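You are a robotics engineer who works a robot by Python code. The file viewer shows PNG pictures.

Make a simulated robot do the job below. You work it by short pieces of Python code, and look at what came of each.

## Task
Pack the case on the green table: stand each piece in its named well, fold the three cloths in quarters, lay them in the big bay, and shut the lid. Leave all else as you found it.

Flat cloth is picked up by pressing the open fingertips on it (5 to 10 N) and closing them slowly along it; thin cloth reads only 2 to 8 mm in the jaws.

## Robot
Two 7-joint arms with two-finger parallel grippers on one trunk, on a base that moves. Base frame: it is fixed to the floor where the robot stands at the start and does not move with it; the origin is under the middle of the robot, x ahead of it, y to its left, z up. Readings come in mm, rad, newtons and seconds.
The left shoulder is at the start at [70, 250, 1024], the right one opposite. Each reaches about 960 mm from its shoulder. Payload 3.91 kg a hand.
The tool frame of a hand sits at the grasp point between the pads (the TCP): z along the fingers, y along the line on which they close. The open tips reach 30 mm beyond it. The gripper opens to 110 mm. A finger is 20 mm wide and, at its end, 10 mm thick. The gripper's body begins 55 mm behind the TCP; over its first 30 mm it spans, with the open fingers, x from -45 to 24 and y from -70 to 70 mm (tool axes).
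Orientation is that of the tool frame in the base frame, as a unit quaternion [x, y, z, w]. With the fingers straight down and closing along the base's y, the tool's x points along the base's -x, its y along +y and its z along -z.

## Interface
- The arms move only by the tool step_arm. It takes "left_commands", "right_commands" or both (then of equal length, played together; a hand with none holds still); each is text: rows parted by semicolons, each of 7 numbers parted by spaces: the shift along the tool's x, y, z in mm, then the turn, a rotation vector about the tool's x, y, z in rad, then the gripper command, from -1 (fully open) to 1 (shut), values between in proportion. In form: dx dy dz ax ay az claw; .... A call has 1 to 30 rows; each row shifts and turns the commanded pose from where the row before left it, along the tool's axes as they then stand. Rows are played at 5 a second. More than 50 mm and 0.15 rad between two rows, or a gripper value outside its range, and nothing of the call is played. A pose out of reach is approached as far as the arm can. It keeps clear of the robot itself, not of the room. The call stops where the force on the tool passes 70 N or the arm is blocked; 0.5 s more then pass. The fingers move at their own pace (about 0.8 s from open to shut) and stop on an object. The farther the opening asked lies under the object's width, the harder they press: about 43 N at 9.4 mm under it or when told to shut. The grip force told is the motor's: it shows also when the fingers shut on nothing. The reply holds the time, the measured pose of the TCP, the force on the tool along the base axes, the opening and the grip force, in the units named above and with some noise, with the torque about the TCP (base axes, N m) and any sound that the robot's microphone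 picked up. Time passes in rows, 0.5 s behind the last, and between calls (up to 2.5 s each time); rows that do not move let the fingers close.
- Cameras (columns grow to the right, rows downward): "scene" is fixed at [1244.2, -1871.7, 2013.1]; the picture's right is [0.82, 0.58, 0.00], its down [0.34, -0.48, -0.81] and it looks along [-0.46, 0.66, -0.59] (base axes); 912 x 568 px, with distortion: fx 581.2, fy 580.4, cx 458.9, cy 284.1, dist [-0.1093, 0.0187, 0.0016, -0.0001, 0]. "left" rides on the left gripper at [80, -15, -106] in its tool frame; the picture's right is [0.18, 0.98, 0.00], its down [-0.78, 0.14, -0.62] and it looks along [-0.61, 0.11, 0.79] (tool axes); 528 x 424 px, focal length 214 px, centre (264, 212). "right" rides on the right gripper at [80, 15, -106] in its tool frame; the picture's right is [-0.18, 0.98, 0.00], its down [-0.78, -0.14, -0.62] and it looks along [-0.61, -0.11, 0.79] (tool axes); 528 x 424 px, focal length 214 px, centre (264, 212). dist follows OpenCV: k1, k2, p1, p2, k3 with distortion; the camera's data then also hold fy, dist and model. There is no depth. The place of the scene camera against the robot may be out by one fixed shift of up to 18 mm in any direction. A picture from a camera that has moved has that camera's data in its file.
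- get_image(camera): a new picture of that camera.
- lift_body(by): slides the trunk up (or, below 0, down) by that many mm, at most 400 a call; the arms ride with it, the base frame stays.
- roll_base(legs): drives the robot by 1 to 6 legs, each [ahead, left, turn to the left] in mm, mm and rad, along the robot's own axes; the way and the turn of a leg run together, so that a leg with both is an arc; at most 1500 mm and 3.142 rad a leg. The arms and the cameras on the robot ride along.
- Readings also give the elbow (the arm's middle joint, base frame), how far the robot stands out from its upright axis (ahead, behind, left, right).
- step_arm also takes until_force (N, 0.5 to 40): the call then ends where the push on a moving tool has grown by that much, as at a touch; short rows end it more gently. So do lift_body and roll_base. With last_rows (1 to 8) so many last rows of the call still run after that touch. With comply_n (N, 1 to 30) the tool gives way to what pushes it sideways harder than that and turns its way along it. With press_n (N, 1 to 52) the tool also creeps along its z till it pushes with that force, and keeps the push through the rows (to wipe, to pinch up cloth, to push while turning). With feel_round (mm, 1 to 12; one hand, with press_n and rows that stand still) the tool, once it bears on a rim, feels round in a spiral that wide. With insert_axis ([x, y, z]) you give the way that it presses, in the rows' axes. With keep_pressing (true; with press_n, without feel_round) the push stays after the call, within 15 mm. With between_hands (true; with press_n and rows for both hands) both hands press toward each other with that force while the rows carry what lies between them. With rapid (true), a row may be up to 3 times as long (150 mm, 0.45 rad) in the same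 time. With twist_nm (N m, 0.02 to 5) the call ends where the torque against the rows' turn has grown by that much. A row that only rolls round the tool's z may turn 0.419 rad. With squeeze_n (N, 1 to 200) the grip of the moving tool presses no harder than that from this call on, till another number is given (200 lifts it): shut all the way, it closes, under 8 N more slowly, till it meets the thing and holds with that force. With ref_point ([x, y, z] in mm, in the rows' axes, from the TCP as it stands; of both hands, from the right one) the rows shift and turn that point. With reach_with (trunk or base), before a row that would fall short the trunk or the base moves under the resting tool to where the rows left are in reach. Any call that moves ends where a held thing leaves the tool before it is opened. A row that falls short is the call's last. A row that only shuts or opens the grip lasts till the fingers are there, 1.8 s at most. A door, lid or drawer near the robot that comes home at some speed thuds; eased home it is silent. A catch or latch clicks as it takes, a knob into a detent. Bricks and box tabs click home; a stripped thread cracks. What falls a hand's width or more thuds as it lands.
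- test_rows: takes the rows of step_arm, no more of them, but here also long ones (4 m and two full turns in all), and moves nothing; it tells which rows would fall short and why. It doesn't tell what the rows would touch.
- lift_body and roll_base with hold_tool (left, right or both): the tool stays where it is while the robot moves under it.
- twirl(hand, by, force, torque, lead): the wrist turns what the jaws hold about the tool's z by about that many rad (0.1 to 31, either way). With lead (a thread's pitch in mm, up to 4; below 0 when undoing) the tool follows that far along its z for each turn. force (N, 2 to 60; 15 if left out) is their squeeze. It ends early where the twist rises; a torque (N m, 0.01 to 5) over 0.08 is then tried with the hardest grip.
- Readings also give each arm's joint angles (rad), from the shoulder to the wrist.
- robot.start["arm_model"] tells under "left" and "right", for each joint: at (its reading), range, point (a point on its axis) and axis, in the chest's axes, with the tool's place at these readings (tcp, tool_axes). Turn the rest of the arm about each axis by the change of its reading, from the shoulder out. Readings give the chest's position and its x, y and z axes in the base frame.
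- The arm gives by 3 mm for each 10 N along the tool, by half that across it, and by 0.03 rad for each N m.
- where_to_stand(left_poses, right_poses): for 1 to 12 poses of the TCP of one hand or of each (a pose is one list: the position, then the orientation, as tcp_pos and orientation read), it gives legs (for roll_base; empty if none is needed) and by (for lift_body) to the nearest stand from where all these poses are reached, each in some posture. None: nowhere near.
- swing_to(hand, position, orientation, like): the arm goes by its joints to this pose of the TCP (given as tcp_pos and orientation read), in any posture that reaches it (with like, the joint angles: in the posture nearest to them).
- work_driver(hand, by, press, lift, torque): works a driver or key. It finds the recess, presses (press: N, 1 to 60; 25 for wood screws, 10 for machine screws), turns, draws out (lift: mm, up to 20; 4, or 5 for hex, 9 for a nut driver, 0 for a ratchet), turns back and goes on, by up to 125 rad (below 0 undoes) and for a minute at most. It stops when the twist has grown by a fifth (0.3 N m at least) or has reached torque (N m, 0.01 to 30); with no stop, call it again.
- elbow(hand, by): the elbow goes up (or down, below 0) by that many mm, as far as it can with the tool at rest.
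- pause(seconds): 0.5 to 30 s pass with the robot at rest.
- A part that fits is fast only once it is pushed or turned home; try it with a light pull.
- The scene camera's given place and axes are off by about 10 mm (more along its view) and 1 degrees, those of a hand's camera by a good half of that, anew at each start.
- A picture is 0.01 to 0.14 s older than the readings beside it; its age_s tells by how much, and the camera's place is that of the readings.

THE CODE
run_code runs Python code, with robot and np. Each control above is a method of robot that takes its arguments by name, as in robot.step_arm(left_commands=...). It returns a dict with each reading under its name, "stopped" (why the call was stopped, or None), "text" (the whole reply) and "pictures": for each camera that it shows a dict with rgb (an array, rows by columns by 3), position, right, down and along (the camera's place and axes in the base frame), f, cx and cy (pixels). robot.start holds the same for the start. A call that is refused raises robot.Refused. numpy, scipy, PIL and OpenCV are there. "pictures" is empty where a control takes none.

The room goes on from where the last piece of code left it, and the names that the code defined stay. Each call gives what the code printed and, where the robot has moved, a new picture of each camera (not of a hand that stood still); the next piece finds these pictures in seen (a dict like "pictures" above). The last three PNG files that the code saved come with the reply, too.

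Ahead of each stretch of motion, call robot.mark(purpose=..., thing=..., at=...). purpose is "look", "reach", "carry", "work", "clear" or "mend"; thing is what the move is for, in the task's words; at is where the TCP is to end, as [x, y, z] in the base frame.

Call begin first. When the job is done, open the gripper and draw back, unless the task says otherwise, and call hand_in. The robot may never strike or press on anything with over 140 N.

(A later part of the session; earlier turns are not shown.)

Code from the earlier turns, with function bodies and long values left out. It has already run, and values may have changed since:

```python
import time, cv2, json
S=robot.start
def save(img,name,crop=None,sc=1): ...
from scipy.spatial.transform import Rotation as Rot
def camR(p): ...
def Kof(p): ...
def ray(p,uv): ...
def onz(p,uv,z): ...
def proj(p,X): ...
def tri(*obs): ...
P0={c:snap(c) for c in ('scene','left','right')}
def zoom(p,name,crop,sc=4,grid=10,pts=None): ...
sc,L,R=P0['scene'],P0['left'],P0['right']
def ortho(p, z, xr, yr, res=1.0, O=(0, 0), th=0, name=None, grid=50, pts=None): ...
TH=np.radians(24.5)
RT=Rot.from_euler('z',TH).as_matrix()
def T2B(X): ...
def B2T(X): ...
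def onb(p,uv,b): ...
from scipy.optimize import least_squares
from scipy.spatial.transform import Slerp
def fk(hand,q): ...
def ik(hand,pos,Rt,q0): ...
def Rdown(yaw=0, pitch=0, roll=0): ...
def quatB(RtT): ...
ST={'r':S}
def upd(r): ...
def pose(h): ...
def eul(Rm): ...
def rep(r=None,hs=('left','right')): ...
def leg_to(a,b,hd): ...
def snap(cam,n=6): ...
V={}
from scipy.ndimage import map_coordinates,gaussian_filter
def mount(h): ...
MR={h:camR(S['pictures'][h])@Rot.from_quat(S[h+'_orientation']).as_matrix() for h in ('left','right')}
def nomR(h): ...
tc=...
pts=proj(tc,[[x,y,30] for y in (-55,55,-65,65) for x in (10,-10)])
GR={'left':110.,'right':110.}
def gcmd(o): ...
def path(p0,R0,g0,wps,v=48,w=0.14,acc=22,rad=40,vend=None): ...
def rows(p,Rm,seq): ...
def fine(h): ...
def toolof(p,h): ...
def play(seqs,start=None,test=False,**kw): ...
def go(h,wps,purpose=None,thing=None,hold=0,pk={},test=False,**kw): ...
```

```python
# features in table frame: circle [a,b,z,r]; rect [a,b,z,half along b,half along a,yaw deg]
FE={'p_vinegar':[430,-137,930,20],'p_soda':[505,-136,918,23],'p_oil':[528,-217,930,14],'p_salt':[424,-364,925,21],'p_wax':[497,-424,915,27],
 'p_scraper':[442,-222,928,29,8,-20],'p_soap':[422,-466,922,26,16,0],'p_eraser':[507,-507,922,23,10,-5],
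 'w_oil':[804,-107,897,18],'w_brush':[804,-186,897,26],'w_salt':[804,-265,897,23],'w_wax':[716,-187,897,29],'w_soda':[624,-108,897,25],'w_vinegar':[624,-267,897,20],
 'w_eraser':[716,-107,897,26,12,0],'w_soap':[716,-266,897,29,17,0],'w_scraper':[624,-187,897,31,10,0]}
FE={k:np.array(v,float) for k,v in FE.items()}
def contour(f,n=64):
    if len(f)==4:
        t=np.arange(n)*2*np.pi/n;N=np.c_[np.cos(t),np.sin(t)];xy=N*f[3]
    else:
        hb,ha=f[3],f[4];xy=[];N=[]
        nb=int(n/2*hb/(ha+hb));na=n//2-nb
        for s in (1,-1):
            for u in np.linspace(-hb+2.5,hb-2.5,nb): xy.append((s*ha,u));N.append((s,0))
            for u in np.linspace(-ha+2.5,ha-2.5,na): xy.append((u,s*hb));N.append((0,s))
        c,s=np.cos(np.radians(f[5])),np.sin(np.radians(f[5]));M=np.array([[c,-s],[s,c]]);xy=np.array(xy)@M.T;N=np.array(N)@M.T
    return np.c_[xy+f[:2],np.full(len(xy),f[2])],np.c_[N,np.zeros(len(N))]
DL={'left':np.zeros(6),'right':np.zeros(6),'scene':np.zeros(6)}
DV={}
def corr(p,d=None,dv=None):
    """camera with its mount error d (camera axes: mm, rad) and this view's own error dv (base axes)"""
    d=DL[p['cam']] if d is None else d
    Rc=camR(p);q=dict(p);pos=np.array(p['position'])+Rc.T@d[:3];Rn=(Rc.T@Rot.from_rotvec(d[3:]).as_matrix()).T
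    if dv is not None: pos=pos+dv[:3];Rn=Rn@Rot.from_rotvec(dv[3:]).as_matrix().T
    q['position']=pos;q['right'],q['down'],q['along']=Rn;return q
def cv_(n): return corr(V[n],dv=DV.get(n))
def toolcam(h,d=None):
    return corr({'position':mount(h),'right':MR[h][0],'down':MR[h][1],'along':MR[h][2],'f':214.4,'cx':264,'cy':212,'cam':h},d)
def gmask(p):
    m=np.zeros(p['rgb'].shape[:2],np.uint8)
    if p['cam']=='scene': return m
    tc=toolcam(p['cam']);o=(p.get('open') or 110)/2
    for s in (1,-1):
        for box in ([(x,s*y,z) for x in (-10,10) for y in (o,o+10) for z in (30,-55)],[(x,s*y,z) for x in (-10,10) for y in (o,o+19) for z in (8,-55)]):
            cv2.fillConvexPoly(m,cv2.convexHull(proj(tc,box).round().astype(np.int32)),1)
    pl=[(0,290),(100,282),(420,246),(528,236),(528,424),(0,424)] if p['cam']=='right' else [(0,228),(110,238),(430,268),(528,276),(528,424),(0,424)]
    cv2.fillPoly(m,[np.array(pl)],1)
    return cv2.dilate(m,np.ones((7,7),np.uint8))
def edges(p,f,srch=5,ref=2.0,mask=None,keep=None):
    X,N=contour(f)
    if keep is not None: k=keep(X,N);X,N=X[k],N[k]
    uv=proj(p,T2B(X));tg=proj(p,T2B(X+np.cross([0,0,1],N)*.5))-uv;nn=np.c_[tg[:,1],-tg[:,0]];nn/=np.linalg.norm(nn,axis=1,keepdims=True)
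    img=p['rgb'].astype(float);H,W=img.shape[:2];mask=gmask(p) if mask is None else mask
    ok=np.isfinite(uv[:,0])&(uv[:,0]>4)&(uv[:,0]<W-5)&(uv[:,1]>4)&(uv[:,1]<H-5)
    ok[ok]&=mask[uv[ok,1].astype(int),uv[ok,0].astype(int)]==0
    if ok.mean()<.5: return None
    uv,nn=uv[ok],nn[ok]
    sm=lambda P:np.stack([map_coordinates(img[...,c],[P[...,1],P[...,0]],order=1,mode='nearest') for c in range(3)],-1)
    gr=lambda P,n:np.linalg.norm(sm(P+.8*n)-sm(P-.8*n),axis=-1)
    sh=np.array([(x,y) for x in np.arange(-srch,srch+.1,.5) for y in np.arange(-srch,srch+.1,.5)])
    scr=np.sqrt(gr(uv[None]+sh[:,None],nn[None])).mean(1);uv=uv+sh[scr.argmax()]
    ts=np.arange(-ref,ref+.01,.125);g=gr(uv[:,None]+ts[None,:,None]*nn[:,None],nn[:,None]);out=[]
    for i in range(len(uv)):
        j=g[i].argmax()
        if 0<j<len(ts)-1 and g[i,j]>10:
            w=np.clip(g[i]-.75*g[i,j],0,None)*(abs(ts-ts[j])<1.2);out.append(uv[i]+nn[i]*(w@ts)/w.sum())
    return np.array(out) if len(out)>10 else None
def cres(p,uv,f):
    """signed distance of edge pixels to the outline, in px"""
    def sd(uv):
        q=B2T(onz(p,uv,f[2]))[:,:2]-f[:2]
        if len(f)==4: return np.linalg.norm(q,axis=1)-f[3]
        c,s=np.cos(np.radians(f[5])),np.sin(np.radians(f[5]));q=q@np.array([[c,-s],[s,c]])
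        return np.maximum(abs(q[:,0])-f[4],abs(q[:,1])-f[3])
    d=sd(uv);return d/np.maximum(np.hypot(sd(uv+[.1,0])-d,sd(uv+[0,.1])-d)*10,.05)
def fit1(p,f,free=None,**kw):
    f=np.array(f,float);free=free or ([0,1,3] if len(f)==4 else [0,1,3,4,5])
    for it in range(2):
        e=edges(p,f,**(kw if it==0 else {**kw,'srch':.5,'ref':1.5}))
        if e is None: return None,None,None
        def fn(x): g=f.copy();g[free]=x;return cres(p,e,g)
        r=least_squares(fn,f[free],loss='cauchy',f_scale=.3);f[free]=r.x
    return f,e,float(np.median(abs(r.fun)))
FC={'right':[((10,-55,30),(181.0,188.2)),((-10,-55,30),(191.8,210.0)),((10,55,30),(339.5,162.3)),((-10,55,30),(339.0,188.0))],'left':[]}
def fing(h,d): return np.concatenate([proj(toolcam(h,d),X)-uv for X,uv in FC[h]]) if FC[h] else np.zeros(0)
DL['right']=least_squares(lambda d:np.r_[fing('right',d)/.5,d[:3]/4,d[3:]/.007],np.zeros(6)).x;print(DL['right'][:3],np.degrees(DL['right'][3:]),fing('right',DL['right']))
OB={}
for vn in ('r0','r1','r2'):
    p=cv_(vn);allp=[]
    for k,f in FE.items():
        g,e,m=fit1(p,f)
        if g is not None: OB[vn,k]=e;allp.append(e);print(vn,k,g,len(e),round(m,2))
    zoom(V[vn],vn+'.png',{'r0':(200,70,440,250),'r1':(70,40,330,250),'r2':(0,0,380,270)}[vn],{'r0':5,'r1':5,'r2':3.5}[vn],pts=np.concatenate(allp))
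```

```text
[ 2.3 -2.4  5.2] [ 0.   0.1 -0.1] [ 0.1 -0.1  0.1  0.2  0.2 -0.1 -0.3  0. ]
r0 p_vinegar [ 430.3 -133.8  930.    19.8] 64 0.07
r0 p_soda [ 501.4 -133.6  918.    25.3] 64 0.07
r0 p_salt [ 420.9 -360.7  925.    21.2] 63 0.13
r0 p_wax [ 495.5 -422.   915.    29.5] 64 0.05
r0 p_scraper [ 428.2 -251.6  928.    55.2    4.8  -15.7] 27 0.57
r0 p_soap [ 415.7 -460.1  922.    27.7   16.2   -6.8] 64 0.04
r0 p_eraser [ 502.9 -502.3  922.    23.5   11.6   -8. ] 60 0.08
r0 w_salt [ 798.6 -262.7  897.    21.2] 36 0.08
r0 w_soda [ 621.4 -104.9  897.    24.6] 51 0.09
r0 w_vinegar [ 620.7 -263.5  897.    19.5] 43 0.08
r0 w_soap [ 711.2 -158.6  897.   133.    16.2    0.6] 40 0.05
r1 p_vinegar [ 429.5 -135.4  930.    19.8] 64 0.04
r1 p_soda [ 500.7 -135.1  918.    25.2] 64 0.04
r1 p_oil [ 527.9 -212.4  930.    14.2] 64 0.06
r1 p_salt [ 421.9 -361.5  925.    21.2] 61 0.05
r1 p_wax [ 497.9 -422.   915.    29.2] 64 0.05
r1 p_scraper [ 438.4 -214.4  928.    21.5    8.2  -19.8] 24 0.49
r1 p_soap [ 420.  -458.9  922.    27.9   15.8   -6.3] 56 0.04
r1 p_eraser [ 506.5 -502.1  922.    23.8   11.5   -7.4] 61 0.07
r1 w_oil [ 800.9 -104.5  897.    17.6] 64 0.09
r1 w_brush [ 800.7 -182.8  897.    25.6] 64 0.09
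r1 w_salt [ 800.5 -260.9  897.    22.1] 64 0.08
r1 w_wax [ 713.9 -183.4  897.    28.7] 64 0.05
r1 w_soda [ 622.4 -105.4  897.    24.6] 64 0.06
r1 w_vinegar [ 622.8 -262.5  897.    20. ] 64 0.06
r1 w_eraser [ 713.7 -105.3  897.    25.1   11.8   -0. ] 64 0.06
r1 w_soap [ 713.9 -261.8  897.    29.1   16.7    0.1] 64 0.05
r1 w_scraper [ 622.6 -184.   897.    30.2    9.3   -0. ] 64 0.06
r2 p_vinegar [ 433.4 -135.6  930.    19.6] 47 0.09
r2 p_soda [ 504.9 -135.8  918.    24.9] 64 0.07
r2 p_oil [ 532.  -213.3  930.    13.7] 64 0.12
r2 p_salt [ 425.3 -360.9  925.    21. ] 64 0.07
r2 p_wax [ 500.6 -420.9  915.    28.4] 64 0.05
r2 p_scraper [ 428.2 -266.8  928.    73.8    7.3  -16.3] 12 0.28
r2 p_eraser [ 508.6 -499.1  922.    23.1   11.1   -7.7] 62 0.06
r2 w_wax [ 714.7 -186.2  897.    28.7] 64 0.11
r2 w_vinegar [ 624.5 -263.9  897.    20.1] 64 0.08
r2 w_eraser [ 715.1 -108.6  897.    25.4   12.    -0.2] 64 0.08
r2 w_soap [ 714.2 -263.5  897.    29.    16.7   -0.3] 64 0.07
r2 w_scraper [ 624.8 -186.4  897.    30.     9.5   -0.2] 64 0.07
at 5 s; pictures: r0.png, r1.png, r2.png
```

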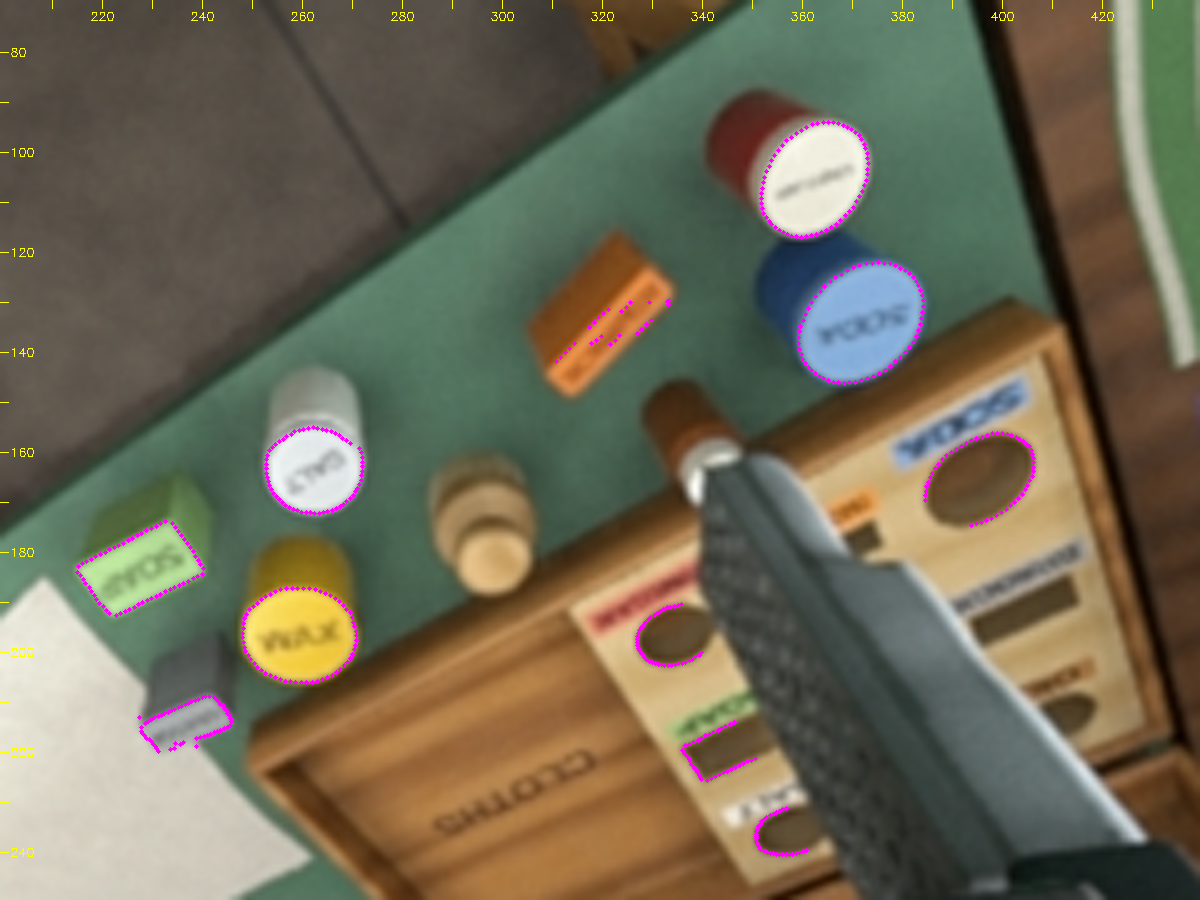

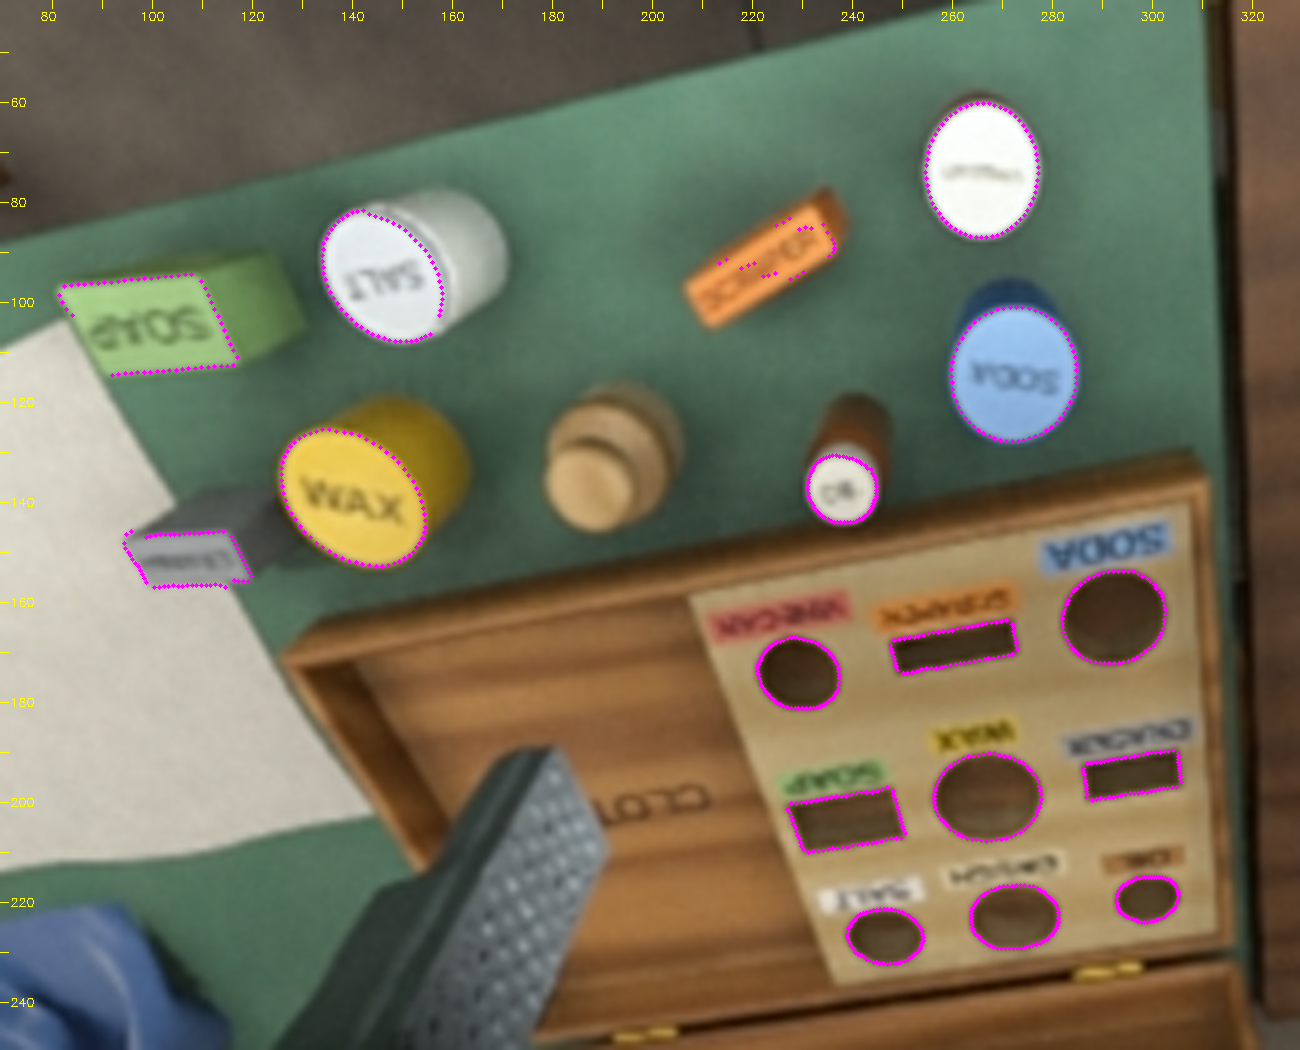

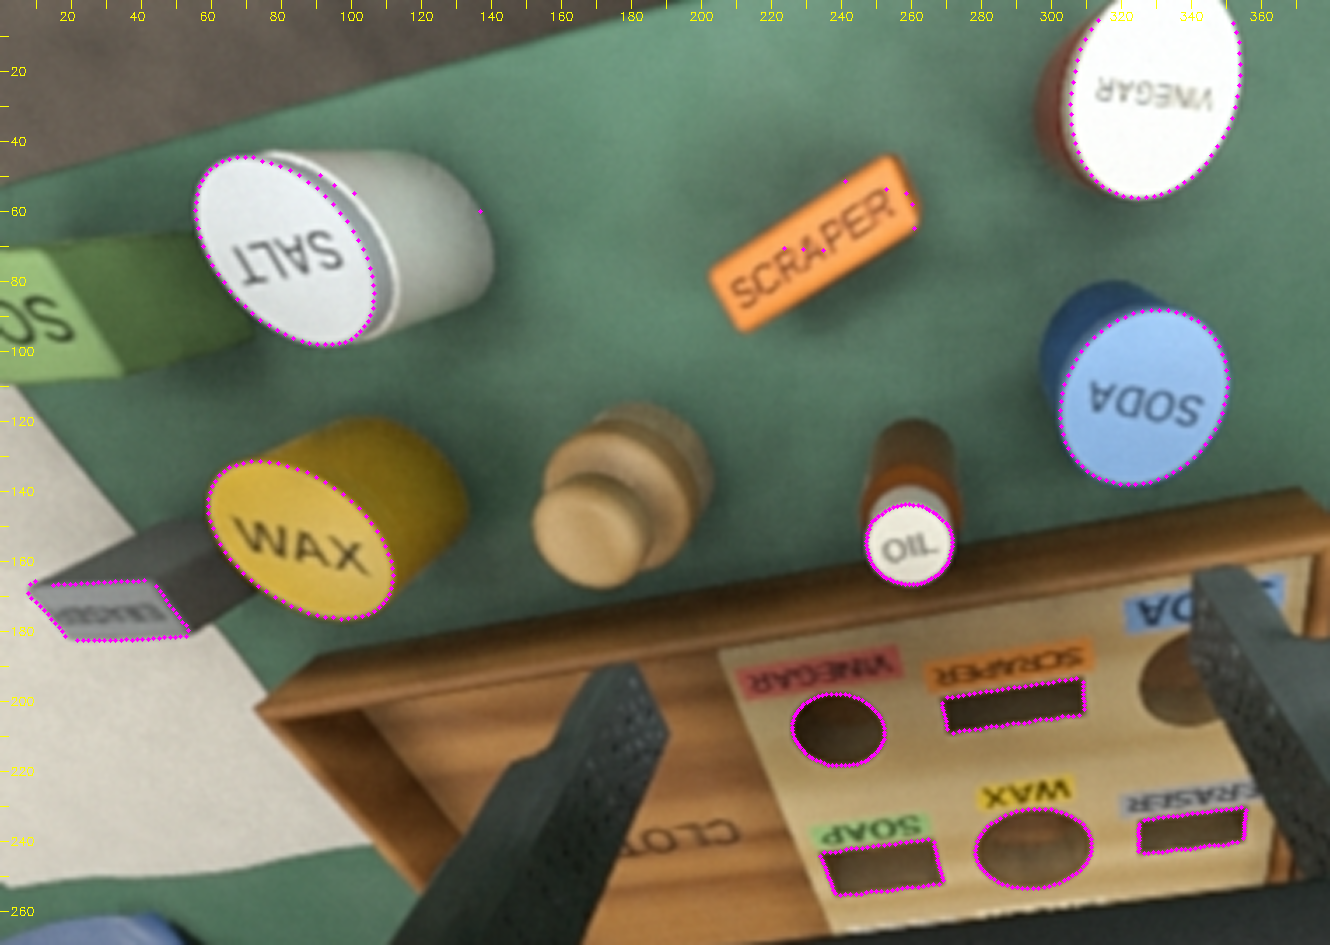

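```python
FE['p_scraper']=np.array([440,-220,928,29,8,19.]);FE['p_soap'][3:]=[27.8,16,-6.5];FE['p_eraser'][3:]=[23.3,11.2,-7.7];FE['p_soda'][3]=25;FE['p_wax'][3]=29
for k,v in {'p_vinegar':(431,-135),'p_soda':(503,-135),'p_oil':(530,-213),'p_salt':(423,-361),'p_wax':(498,-422),'p_soap':(419,-459),'p_eraser':(506,-501)}.items(): FE[k][:2]=v
for k in FE:
    if k[0]=='w': FE[k][:2]+=(-2,2.5)
def addobs(vn,keys=None,verb=False,**kw):
    p=cv_(vn);allp=[]
    for k in keys or FE:
        f=FE[k];OB.pop((vn,k),None)
        g,e,m=fit1(p,f,free=[0,1,3] if len(f)==4 else [0,1,5],**kw)
        if g is not None and m<.3 and abs(g[3]-f[3])<2.5 and len(e)>24:
            OB[vn,k]=e;allp.append(e)
            if verb: print(vn,k,g,len(e),round(m,2))
    return np.concatenate(allp) if allp else None
for vn in ('r0','r1','r2'): addobs(vn,verb=False)
OB.pop(('r0','w_soap'),None)
zoom(V['l1'],'a.png',(140,140,400,250),5)
pts=addobs('l0',verb=True,srch=9);zoom(V['l0'],'b.png',(0,0,300,280),4,pts=pts)
V['s0']=sc;sc['cam']='scene'
pts=addobs('s0',verb=True,srch=3,ref=1.2);zoom(V['s0'],'c.png',(550,185,710,290),7,pts=pts)
```

```text
l0 p_vinegar [ 436.  -143.6  930.    19.9] 62 0.17
l0 p_soda [ 509.3 -143.   918.    25.6] 64 0.15
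l0 p_oil [ 537.5 -225.6  930.    14.2] 64 0.16
l0 w_oil [ 822.1 -105.   897.    19. ] 64 0.07
l0 w_brush [ 824.4 -187.4  897.    27.5] 47 0.05
l0 w_soda [ 636.2 -107.3  897.    25.9] 40 0.04
l0 w_vinegar [ 640.  -272.1  897.    21.3] 64 0.06
l0 w_scraper [ 617.9 -191.4  897.    31.    10.     1.4] 43 0.1
s0 p_vinegar [ 433.5 -144.2  930.    19. ] 61 0.13
s0 p_soda [ 504.2 -145.1  918.    24.8] 63 0.1
s0 p_oil [ 531.1 -216.7  930.    14. ] 64 0.2
s0 p_salt [ 424.8 -374.   925.    21.1] 64 0.08
s0 p_wax [ 501.4 -441.6  915.    29.6] 64 0.08
s0 p_scraper [ 447.1 -259.1  928.    29.     8.    20.6] 64 0.24
s0 p_soap [ 424.8 -475.7  922.    27.8   16.    -7.5] 38 0.1
s0 p_eraser [ 510.  -528.4  922.    23.3   11.2   -7. ] 64 0.15
s0 w_brush [ 810.5 -207.3  897.    25.8] 64 0.07
s0 w_salt [ 810.6 -285.9  897.    22.1] 64 0.05
s0 w_wax [ 722.5 -206.6  897.    29. ] 64 0.07
s0 w_soda [ 628.9 -127.3  897.    23.6] 64 0.06
s0 w_vinegar [ 629.3 -285.4  897.    20. ] 64 0.06
s0 w_eraser [ 722.2 -127.6  897.    26.    12.   182. ] 62 0.08
s0 w_soap [ 722.  -284.7  897.    29.    17.     1. ] 64 0.1
s0 w_scraper [ 628.7 -207.   897.    31.    10.     1.5] 63 0.25
at 5 s; pictures: a.png, b.png, c.png
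```

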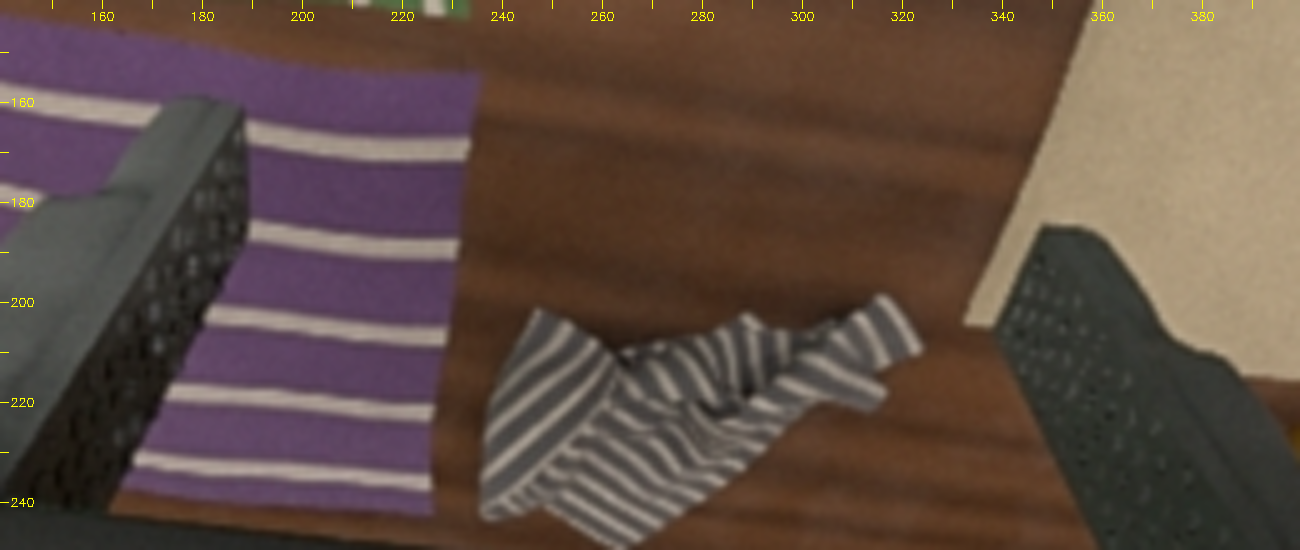

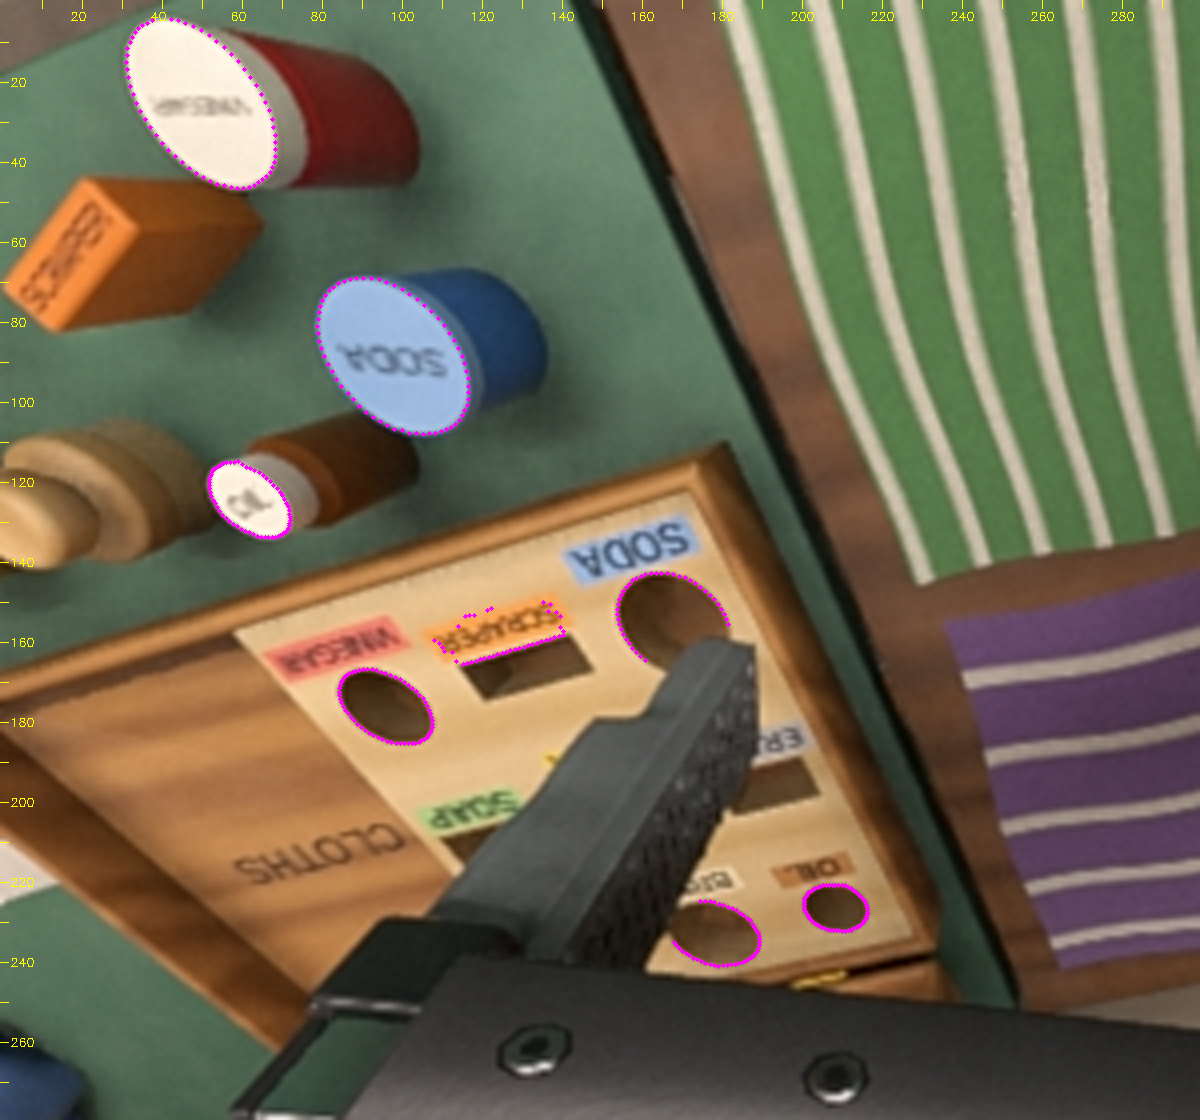

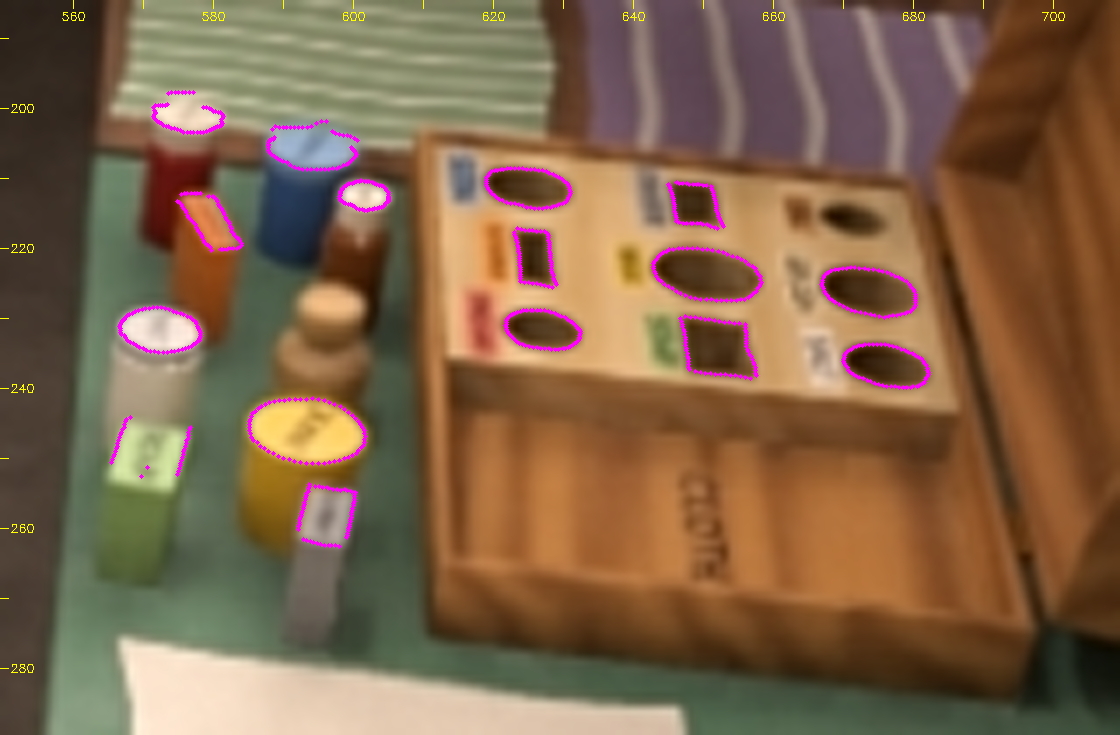

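```python
for k in [('l0','w_scraper'),('s0','p_vinegar'),('s0','p_soda'),('s0','p_soap')]: OB.pop(k,None)
FC['left']=[((10,-55,30),(188.3,161)),((-10,-55,30),(189.5,186)),((10,55,30),(348,184.7)),((-10,55,30),(338.3,206))]
from scipy.sparse import lil_matrix
def BA(sv=1.5,sa=.003,sp=.6,verb=True):
    fs=sorted({k for v,k in OB});vs=sorted({v for v,k in OB if V[v]['cam']!='scene'});cs=['left','right','scene']
    idx={};x0=[]
    for k in fs: idx[k]=np.arange(len(x0),len(x0)+len(FE[k]));x0+=list(FE[k])
    for c in cs: idx[c]=np.arange(len(x0),len(x0)+6);x0+=list(DL[c]*[1,1,1,300,300,300])
    for v in vs: idx[v]=np.arange(len(x0),len(x0)+6);x0+=list(DV.get(v,np.zeros(6))*[1,1,1,300,300,300])
    x0=np.array(x0);sc6=np.array([1,1,1,1/300,1/300,1/300]);ws=[k for k in fs if k[0]=='w']
    terms=[]
    for (v,k),e in OB.items():
        c=V[v]['cam'];ii=np.r_[idx[k],idx[c],idx[v] if v in idx else []].astype(int)
        def fn(x,v=v,k=k,e=e[::2],c=c):
            r=cres(corr(V[v],x[idx[c]]*sc6,x[idx[v]]*sc6 if v in idx else None),e,x[idx[k]]);r=np.sign(r)*np.sqrt(np.log1p((r/.3)**2))*.3
            return r/sp
        terms.append((fn,ii))
    for c in ('left','right'):
        terms.append((lambda x,c=c:np.r_[fing(c,x[idx[c]]*sc6)/.4,x[idx[c]]*sc6/[4,4,4,.007,.007,.007]],idx[c]))
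    terms.append((lambda x:x[idx['scene']]*sc6/[12,12,15,.012,.012,.012],idx['scene']))
    for v in vs: terms.append((lambda x,v=v:x[idx[v]]*sc6/[sv,sv,sv,sa,sa,sa],idx[v]))
    zi=np.array([idx[k][2] for k in ws]);terms.append((lambda x:(x[zi]-x[zi].mean())/.15,zi))
    for k in fs: terms.append((lambda x,k=k:(x[idx[k]]-x0[idx[k]])/30,idx[k]))
    x=x0.copy()
    for it in range(8):
        H=np.zeros((len(x),len(x)));g=np.zeros(len(x));cost=0
        for fn,ii in terms:
            r=fn(x);J=np.zeros((len(r),len(ii)));cost+=r@r
            for j,i in enumerate(ii): y=x.copy();y[i]+=.01;J[:,j]=(fn(y)-r)/.01
            H[np.ix_(ii,ii)]+=J.T@J;g[ii]+=J.T@r
        dx=np.linalg.solve(H+1e-3*np.eye(len(x)),-g);x+=dx*(.7 if it<3 else 1)
        if abs(dx).max()<.03: break
    C=np.sqrt(np.diag(np.linalg.inv(H)))
    for k in fs: FE[k]=x[idx[k]]
    for c in cs: DL[c]=x[idx[c]]*sc6
    for v in vs: DV[v]=x[idx[v]]*sc6
    print('cost',round(cost,1),'it',it,'last step',round(abs(dx).max(),2))
    if verb:
        for k in fs: print(k,FE[k],'+-',C[idx[k]][:3])
        for c in cs: print(c,DL[c][:3],np.degrees(DL[c][3:]).round(2).tolist())
        for v in vs: print(v,B2T(DV[v][:3]),np.degrees(B2T(DV[v][3:])).round(2).tolist())
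t0=time.time();BA();print(time.time()-t0)
```

```text
cost 159.1 it 7 last step 1.27
p_eraser [ 513.5 -510.4  913.5   24.1   11.7   -7.6] +- [1.4 2.  1.8]
p_oil [ 532.6 -212.5  932.2   13.8] +- [1.1 1.  1.7]
p_salt [ 426.8 -363.4  921.1   21.3] +- [1.1 1.4 1.7]
p_scraper [ 450.6 -224.7  913.2   29.9    8.8   16.8] +- [1.1 1.1 1.8]
p_soap [ 425.4 -468.9  908.8   28.8   16.4   -6.5] +- [1.3 2.  2.5]
p_soda [ 506.2 -135.   917.9   25.1] +- [1.1 1.  1.7]
p_vinegar [ 434.4 -135.1  929.8   19.6] +- [1.  0.9 1.6]
p_wax [ 504.4 -426.9  908.7   29.5] +- [1.3 1.6 1.8]
w_brush [ 815.2 -184.1  890.9   26.4] +- [2.1 1.4 1.9]
w_eraser [ 725.8 -104.7  890.9   26.    12.3    0.2] +- [1.8 1.3 1.9]
w_oil [ 815.2 -104.1  890.9   18.4] +- [2.1 1.3 1.9]
w_salt [ 814.8 -264.1  890.9   22.6] +- [2.1 1.5 1.9]
w_scraper [ 632.1 -185.3  890.9   30.9    9.6    0. ] +- [1.4 1.1 1.9]
w_soap [ 725.5 -264.8  890.9   29.9   17.2    0.1] +- [1.8 1.4 1.9]
w_soda [ 631.8 -104.8  890.9   25.2] +- [1.4 1.1 1.9]
w_vinegar [ 632.2 -265.3  890.8   20.6] +- [1.5 1.2 1.9]
w_wax [ 725.8 -184.8  890.9   29.6] +- [1.8 1.2 1.9]
left [-3.3  1.   6.4] [0.7, 0.01, 0.86]
right [ 2.2 -3.7  5.1] [-0.48, 0.09, -0.05]
scene [-1.2 20.6 17.9] [0.57, 0.21, -0.41]
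l0 [0.5 0.6 0. ] [0.25, 0.1, -0.17]
r0 [ 1.2  0.4 -0.4] [-0.05, -0.06, -0.02]
r1 [1.1 0.3 0.9] [0.02, -0.11, -0.07]
r2 [0.  0.3 0.9] [0.04, -0.03, 0.14]
1.4523589611053467
at 5 s; pictures: none, as the robot has not moved
```

```python
def mount(h): return np.array([79.7,14.3*(1 if h=='right' else -1),-106.])
BA(verb=False);print(FE['p_oil'],DL['right'][:3])
FP={}
_upd=upd
def upd(r):
    FP.clear();return _upd(r)
def pose(h):
    if h not in FP: FP[h]=fine(h)
    return FP[h]
def truetool(vn):
    """where the tool truly stood at that view, by the picture fit"""
    p=corr(V[vn],np.zeros(6),DV.get(vn));return toolof(p,V[vn]['cam'])
def terr(vn): return truetool(vn)[0]-toolof(V[vn],V[vn]['cam'])[0]
print(terr('r2'))
f=FE['p_oil'];g=np.array([f[0],f[1],f[2]-5])-terr('r2')
r=go('right',[(g+[0,0,55],Rdown(),52),(g,None,52)],'reach','oil',pk=dict(rad=25))
V['r3']=snap('right')
pts=addobs('r3',verb=True);zoom(V['r3'],'a.png',(0,0,528,300),2.5,pts=pts)
```

```text
cost 159.4 it 6 last step 0.01
[ 532.6 -212.1  932.1   13.8] [ 2.9 -4.1  4.9]
[0.3 0.3 0.9]
t 5.9 stopped: None
  right [ 531.7 -211.8  926. ] [-0.2  0.2 -0.2] F [-0.3 -0.3  0.3] open 52.2 grip 0.0 q [2.31, 0.74, -2.18, 2.13, -1.15, 1.26, -1.99]
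  > right joints allow a turn about the tool's z of: [5.061, -1.047]
r3 p_soda [ 506.9 -135.5  917.8   24.8] 64 0.09
r3 p_oil [ 532.  -212.9  932.1   13.3] 59 0.21
r3 p_scraper [ 451.  -224.   913.    30.     8.8   16.4] 51 0.07
at 6 s; pictures: scene, right, a.png
```

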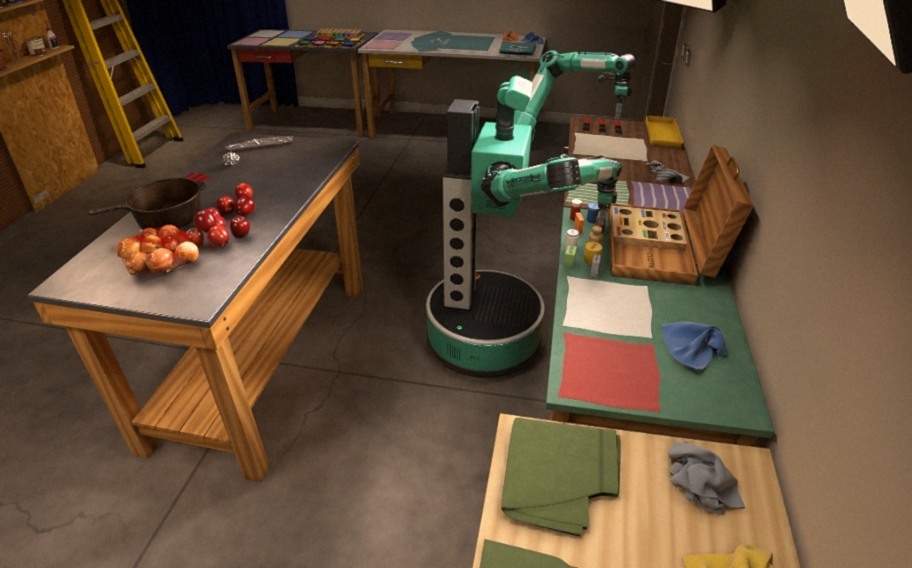

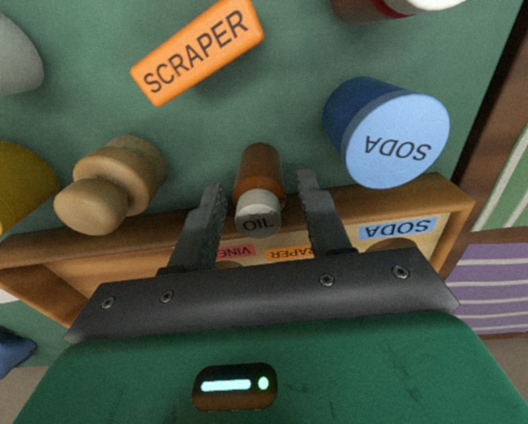

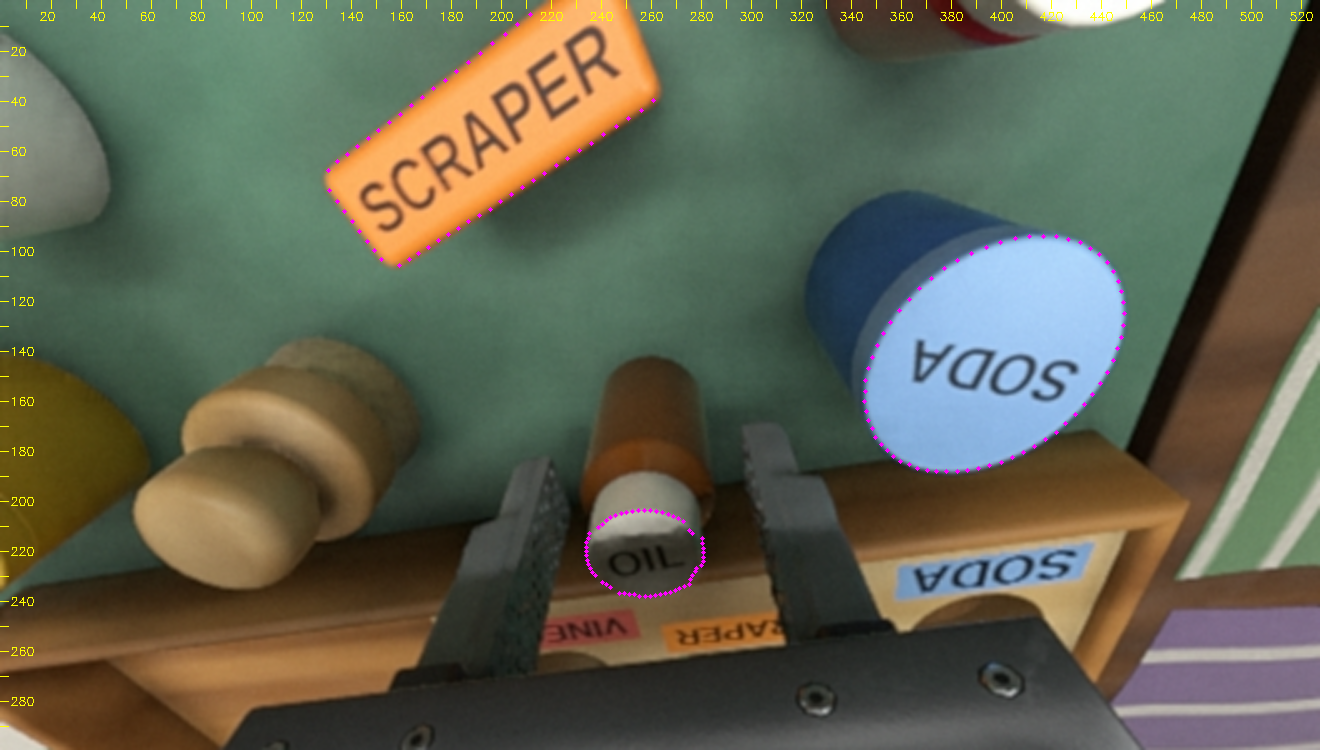

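```python
tc=toolcam('right');pts=proj(tc,[[x,y,30] for y in (-26.1,26.1) for x in (10,-10)]);print(pts)
zoom(V['r3'],'a.png',(195,130,325,250),9,pts=pts)
BA(verb=False)
def grip(h,o,n=1,**kw):
    r=upd(robot.step_arm(**{h+'_commands':';'.join(['0 0 0 0 0 0 %.4f'%gcmd(o)]*n)},**kw));GR[h]=o;rep(r,(h,));return r
r=grip('right',0,squeeze_n=20)
V['r4']=snap('right')
o=V['r4']['open']/2;pts=proj(tc,[[x,y,30] for y in (-o,o) for x in (10,-10)])
zoom(V['r4'],'b.png',(195,130,325,250),9,pts=pts)
```

```text
[[220.2 181.7]
 [228.3 204.6]
 [295.4 169.5]
 [297.9 194.1]]
cost 180.5 it 7 last step 0.04
t 7.5 stopped: None
  right [ 532.5 -212.   926.1] [-0.1  0.3  0. ] F [-0.3 -0.5  0.3] open 34.8 grip 21.0 q [2.31, 0.75, -2.18, 2.13, -1.15, 1.26, -1.99]
  > right joints allow a turn about the tool's z of: [5.061, -1.047]
at 8 s; pictures: scene, right, a.png, b.png
```

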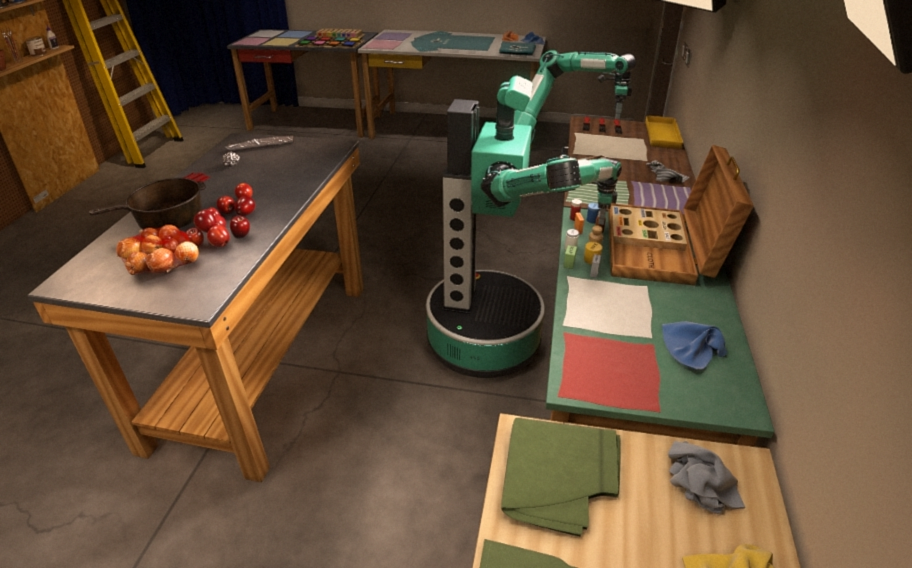

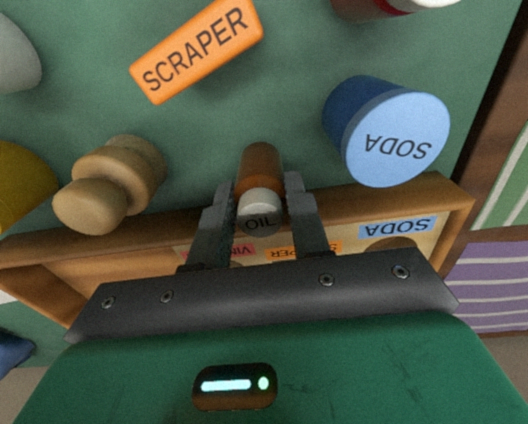

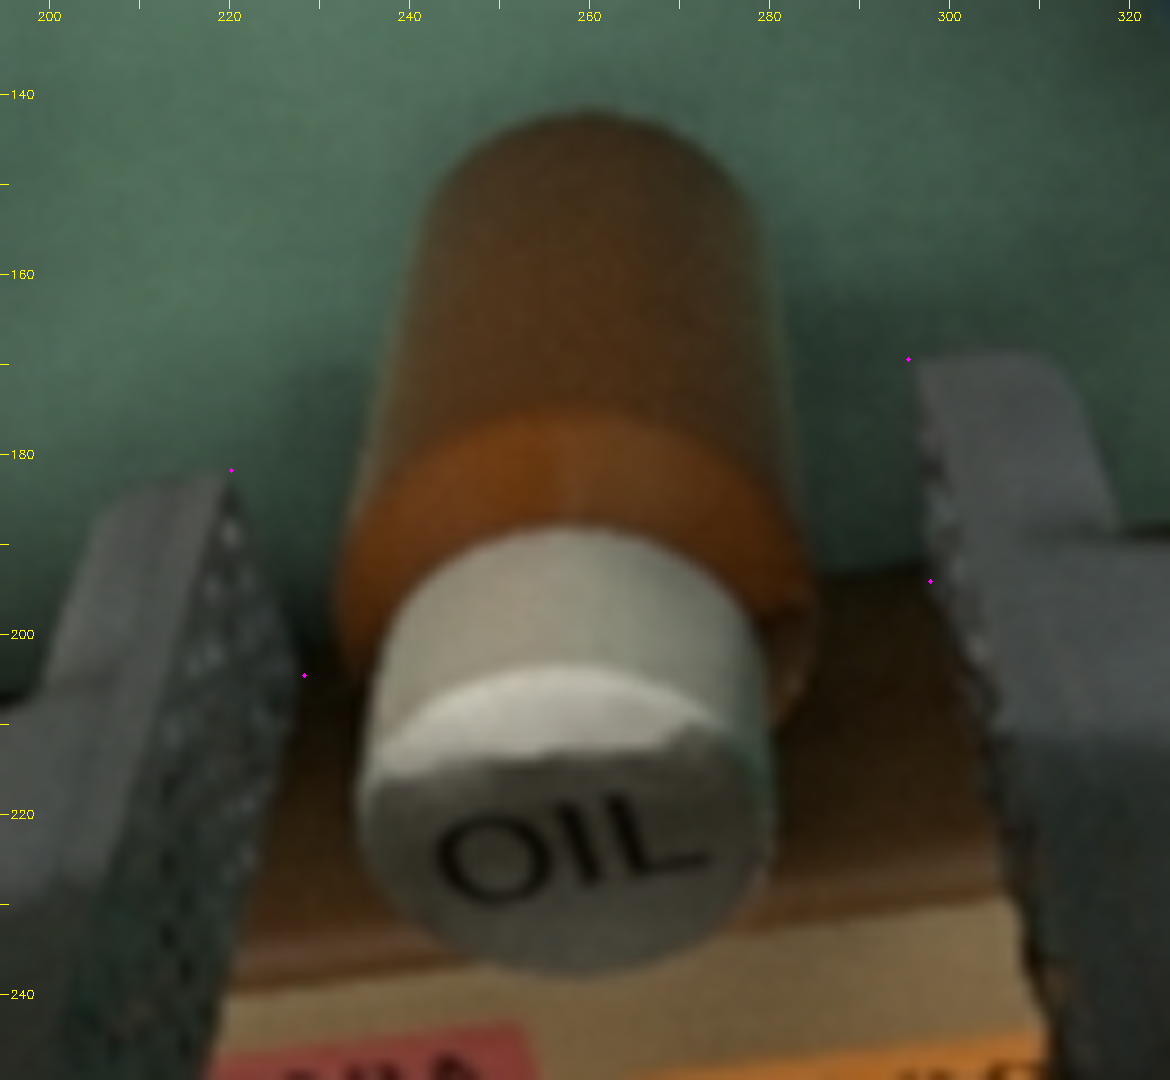

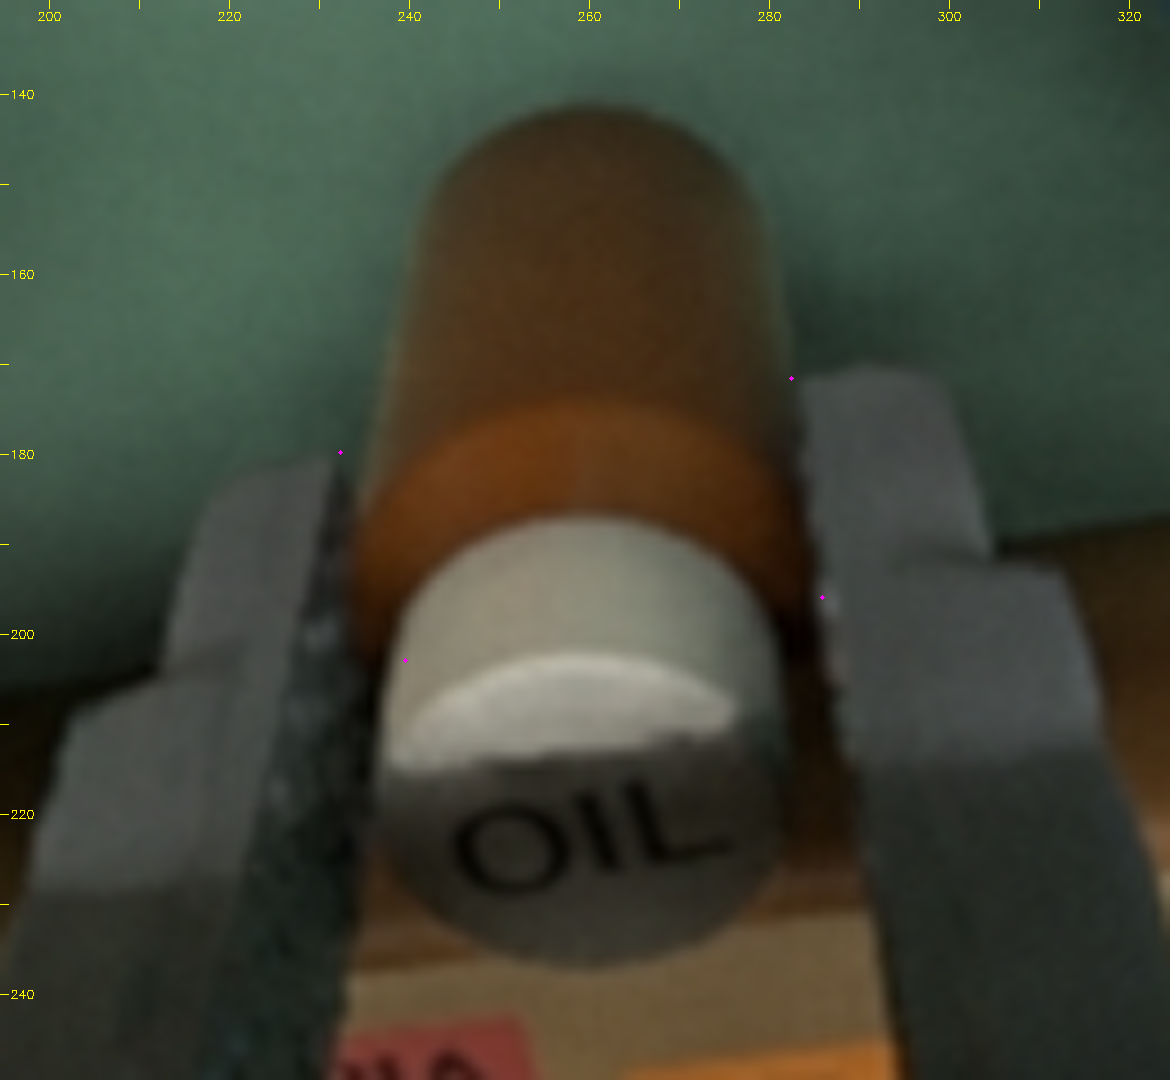

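```python
def near(p):
    o=B2T(p['position'])
    return lambda X,N:np.einsum('ij,ij->i',N[:,:2],(o-X)[:,:2])/np.linalg.norm((o-X)[:,:2],axis=1)>.25
zero=lambda p:np.zeros(p['rgb'].shape[:2],np.uint8)
for vn,k,rr in (('r3','p_oil',17.5),('r3','p_soda',23.5),('r2','p_soda',23.5),('r2','p_wax',28),('r2','p_salt',20.5)):
    p=cv_(vn);f=FE[k].copy();f[2]=850;f[3]=rr
    g,e,m=fit1(p,f,free=[2,3],keep=near(p),srch=3);print(vn,k,g,m)
def inhand(vn,f,**kw):
    p=cv_(vn);g,e,m=fit1(p,f,**kw);tp,tR=truetool(vn)
    return tR.T@(g[:3]-tp),g,e,m
addobs('r4',['p_soda','p_scraper']);BA(verb=False)
p=cv_('r4');f=FE['p_oil'].copy()
top,g,e,m=inhand('r4',f,free=[0,1],mask=zero(p));print('top in tool',top,g,m)
f[2]=850;f[3]=17.5
bot,g,e2,m=inhand('r4',f,free=[0,1],mask=zero(p),keep=near(p));print('bottom in tool',bot,g,m)
del FE['p_oil']
OBo=dict(OB);FE['p_oil']=f*[1,1,0,0]+[0,0,932.1,13.6]
GONE={'p_oil'}
w=FE['w_oil']
r=go('right',[((533,-212,1012),Rdown(),0),((w[0]-30,w[1]-10,1012),None,0),((w[0],w[1],995),None,0)],'carry','oil',pk=dict(rad=45))
V['r5']=snap('right')
def live(): return [k for k in FE if k not in GONE]
pts=addobs('r5',live(),verb=True);zoom(V['r5'],'a.png',(0,0,528,300),2.5,pts=pts)
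```

```text
r3 p_oil [ 533.8 -212.3  850.6   17.6] 0.15602313048910801
r3 p_soda [ 507.3 -134.4  852.3   24.6] 0.11536539934016501
r2 p_soda [ 507.3 -134.4  854.1   24.6] 0.1322504758398467
r2 p_wax [ 505.3 -427.   849.3   28.2] 0.1324024787934012
r2 p_salt [ 427.6 -363.2  848.5   22. ] 0.05440868874803036
cost 187.6 it 6 last step 0.02
top in tool [-1.   0.1 -4.5] [ 534.2 -211.2  931.    13.7] 0.2556604867007269
bottom in tool [-0.9 -0.4 76.5] [ 534.5 -211.6  850.    17.5] 0.06015609884013817
t 10.1 stopped: None
  right [ 817.8 -103.2  994.3] [ 0.3 -0.1  0.2] F [-0.2 -0.7 -1.2] open 34.8 grip 20.7 q [2.0, 0.13, -2.05, 0.86, -0.98, 1.55, -2.53]
  > right joints allow a turn about the tool's z of: [5.585, -0.524]
r5 w_oil [ 816.1 -105.4  889.9   19.3] 42 0.07
r5 w_brush [ 815.5 -184.6  889.9   26.8] 64 0.07
r5 w_salt [ 815.3 -263.3  889.9   23.2] 64 0.09
r5 w_wax [ 726.7 -184.7  889.9   29.9] 54 0.1
r5 w_eraser [ 727.5 -105.4  889.9   26.1   12.4   -0. ] 43 0.08
r5 w_soap [ 727.6 -263.7  889.9   30.    17.3    0. ] 40 0.18
at 10 s; pictures: scene, right, a.png
```

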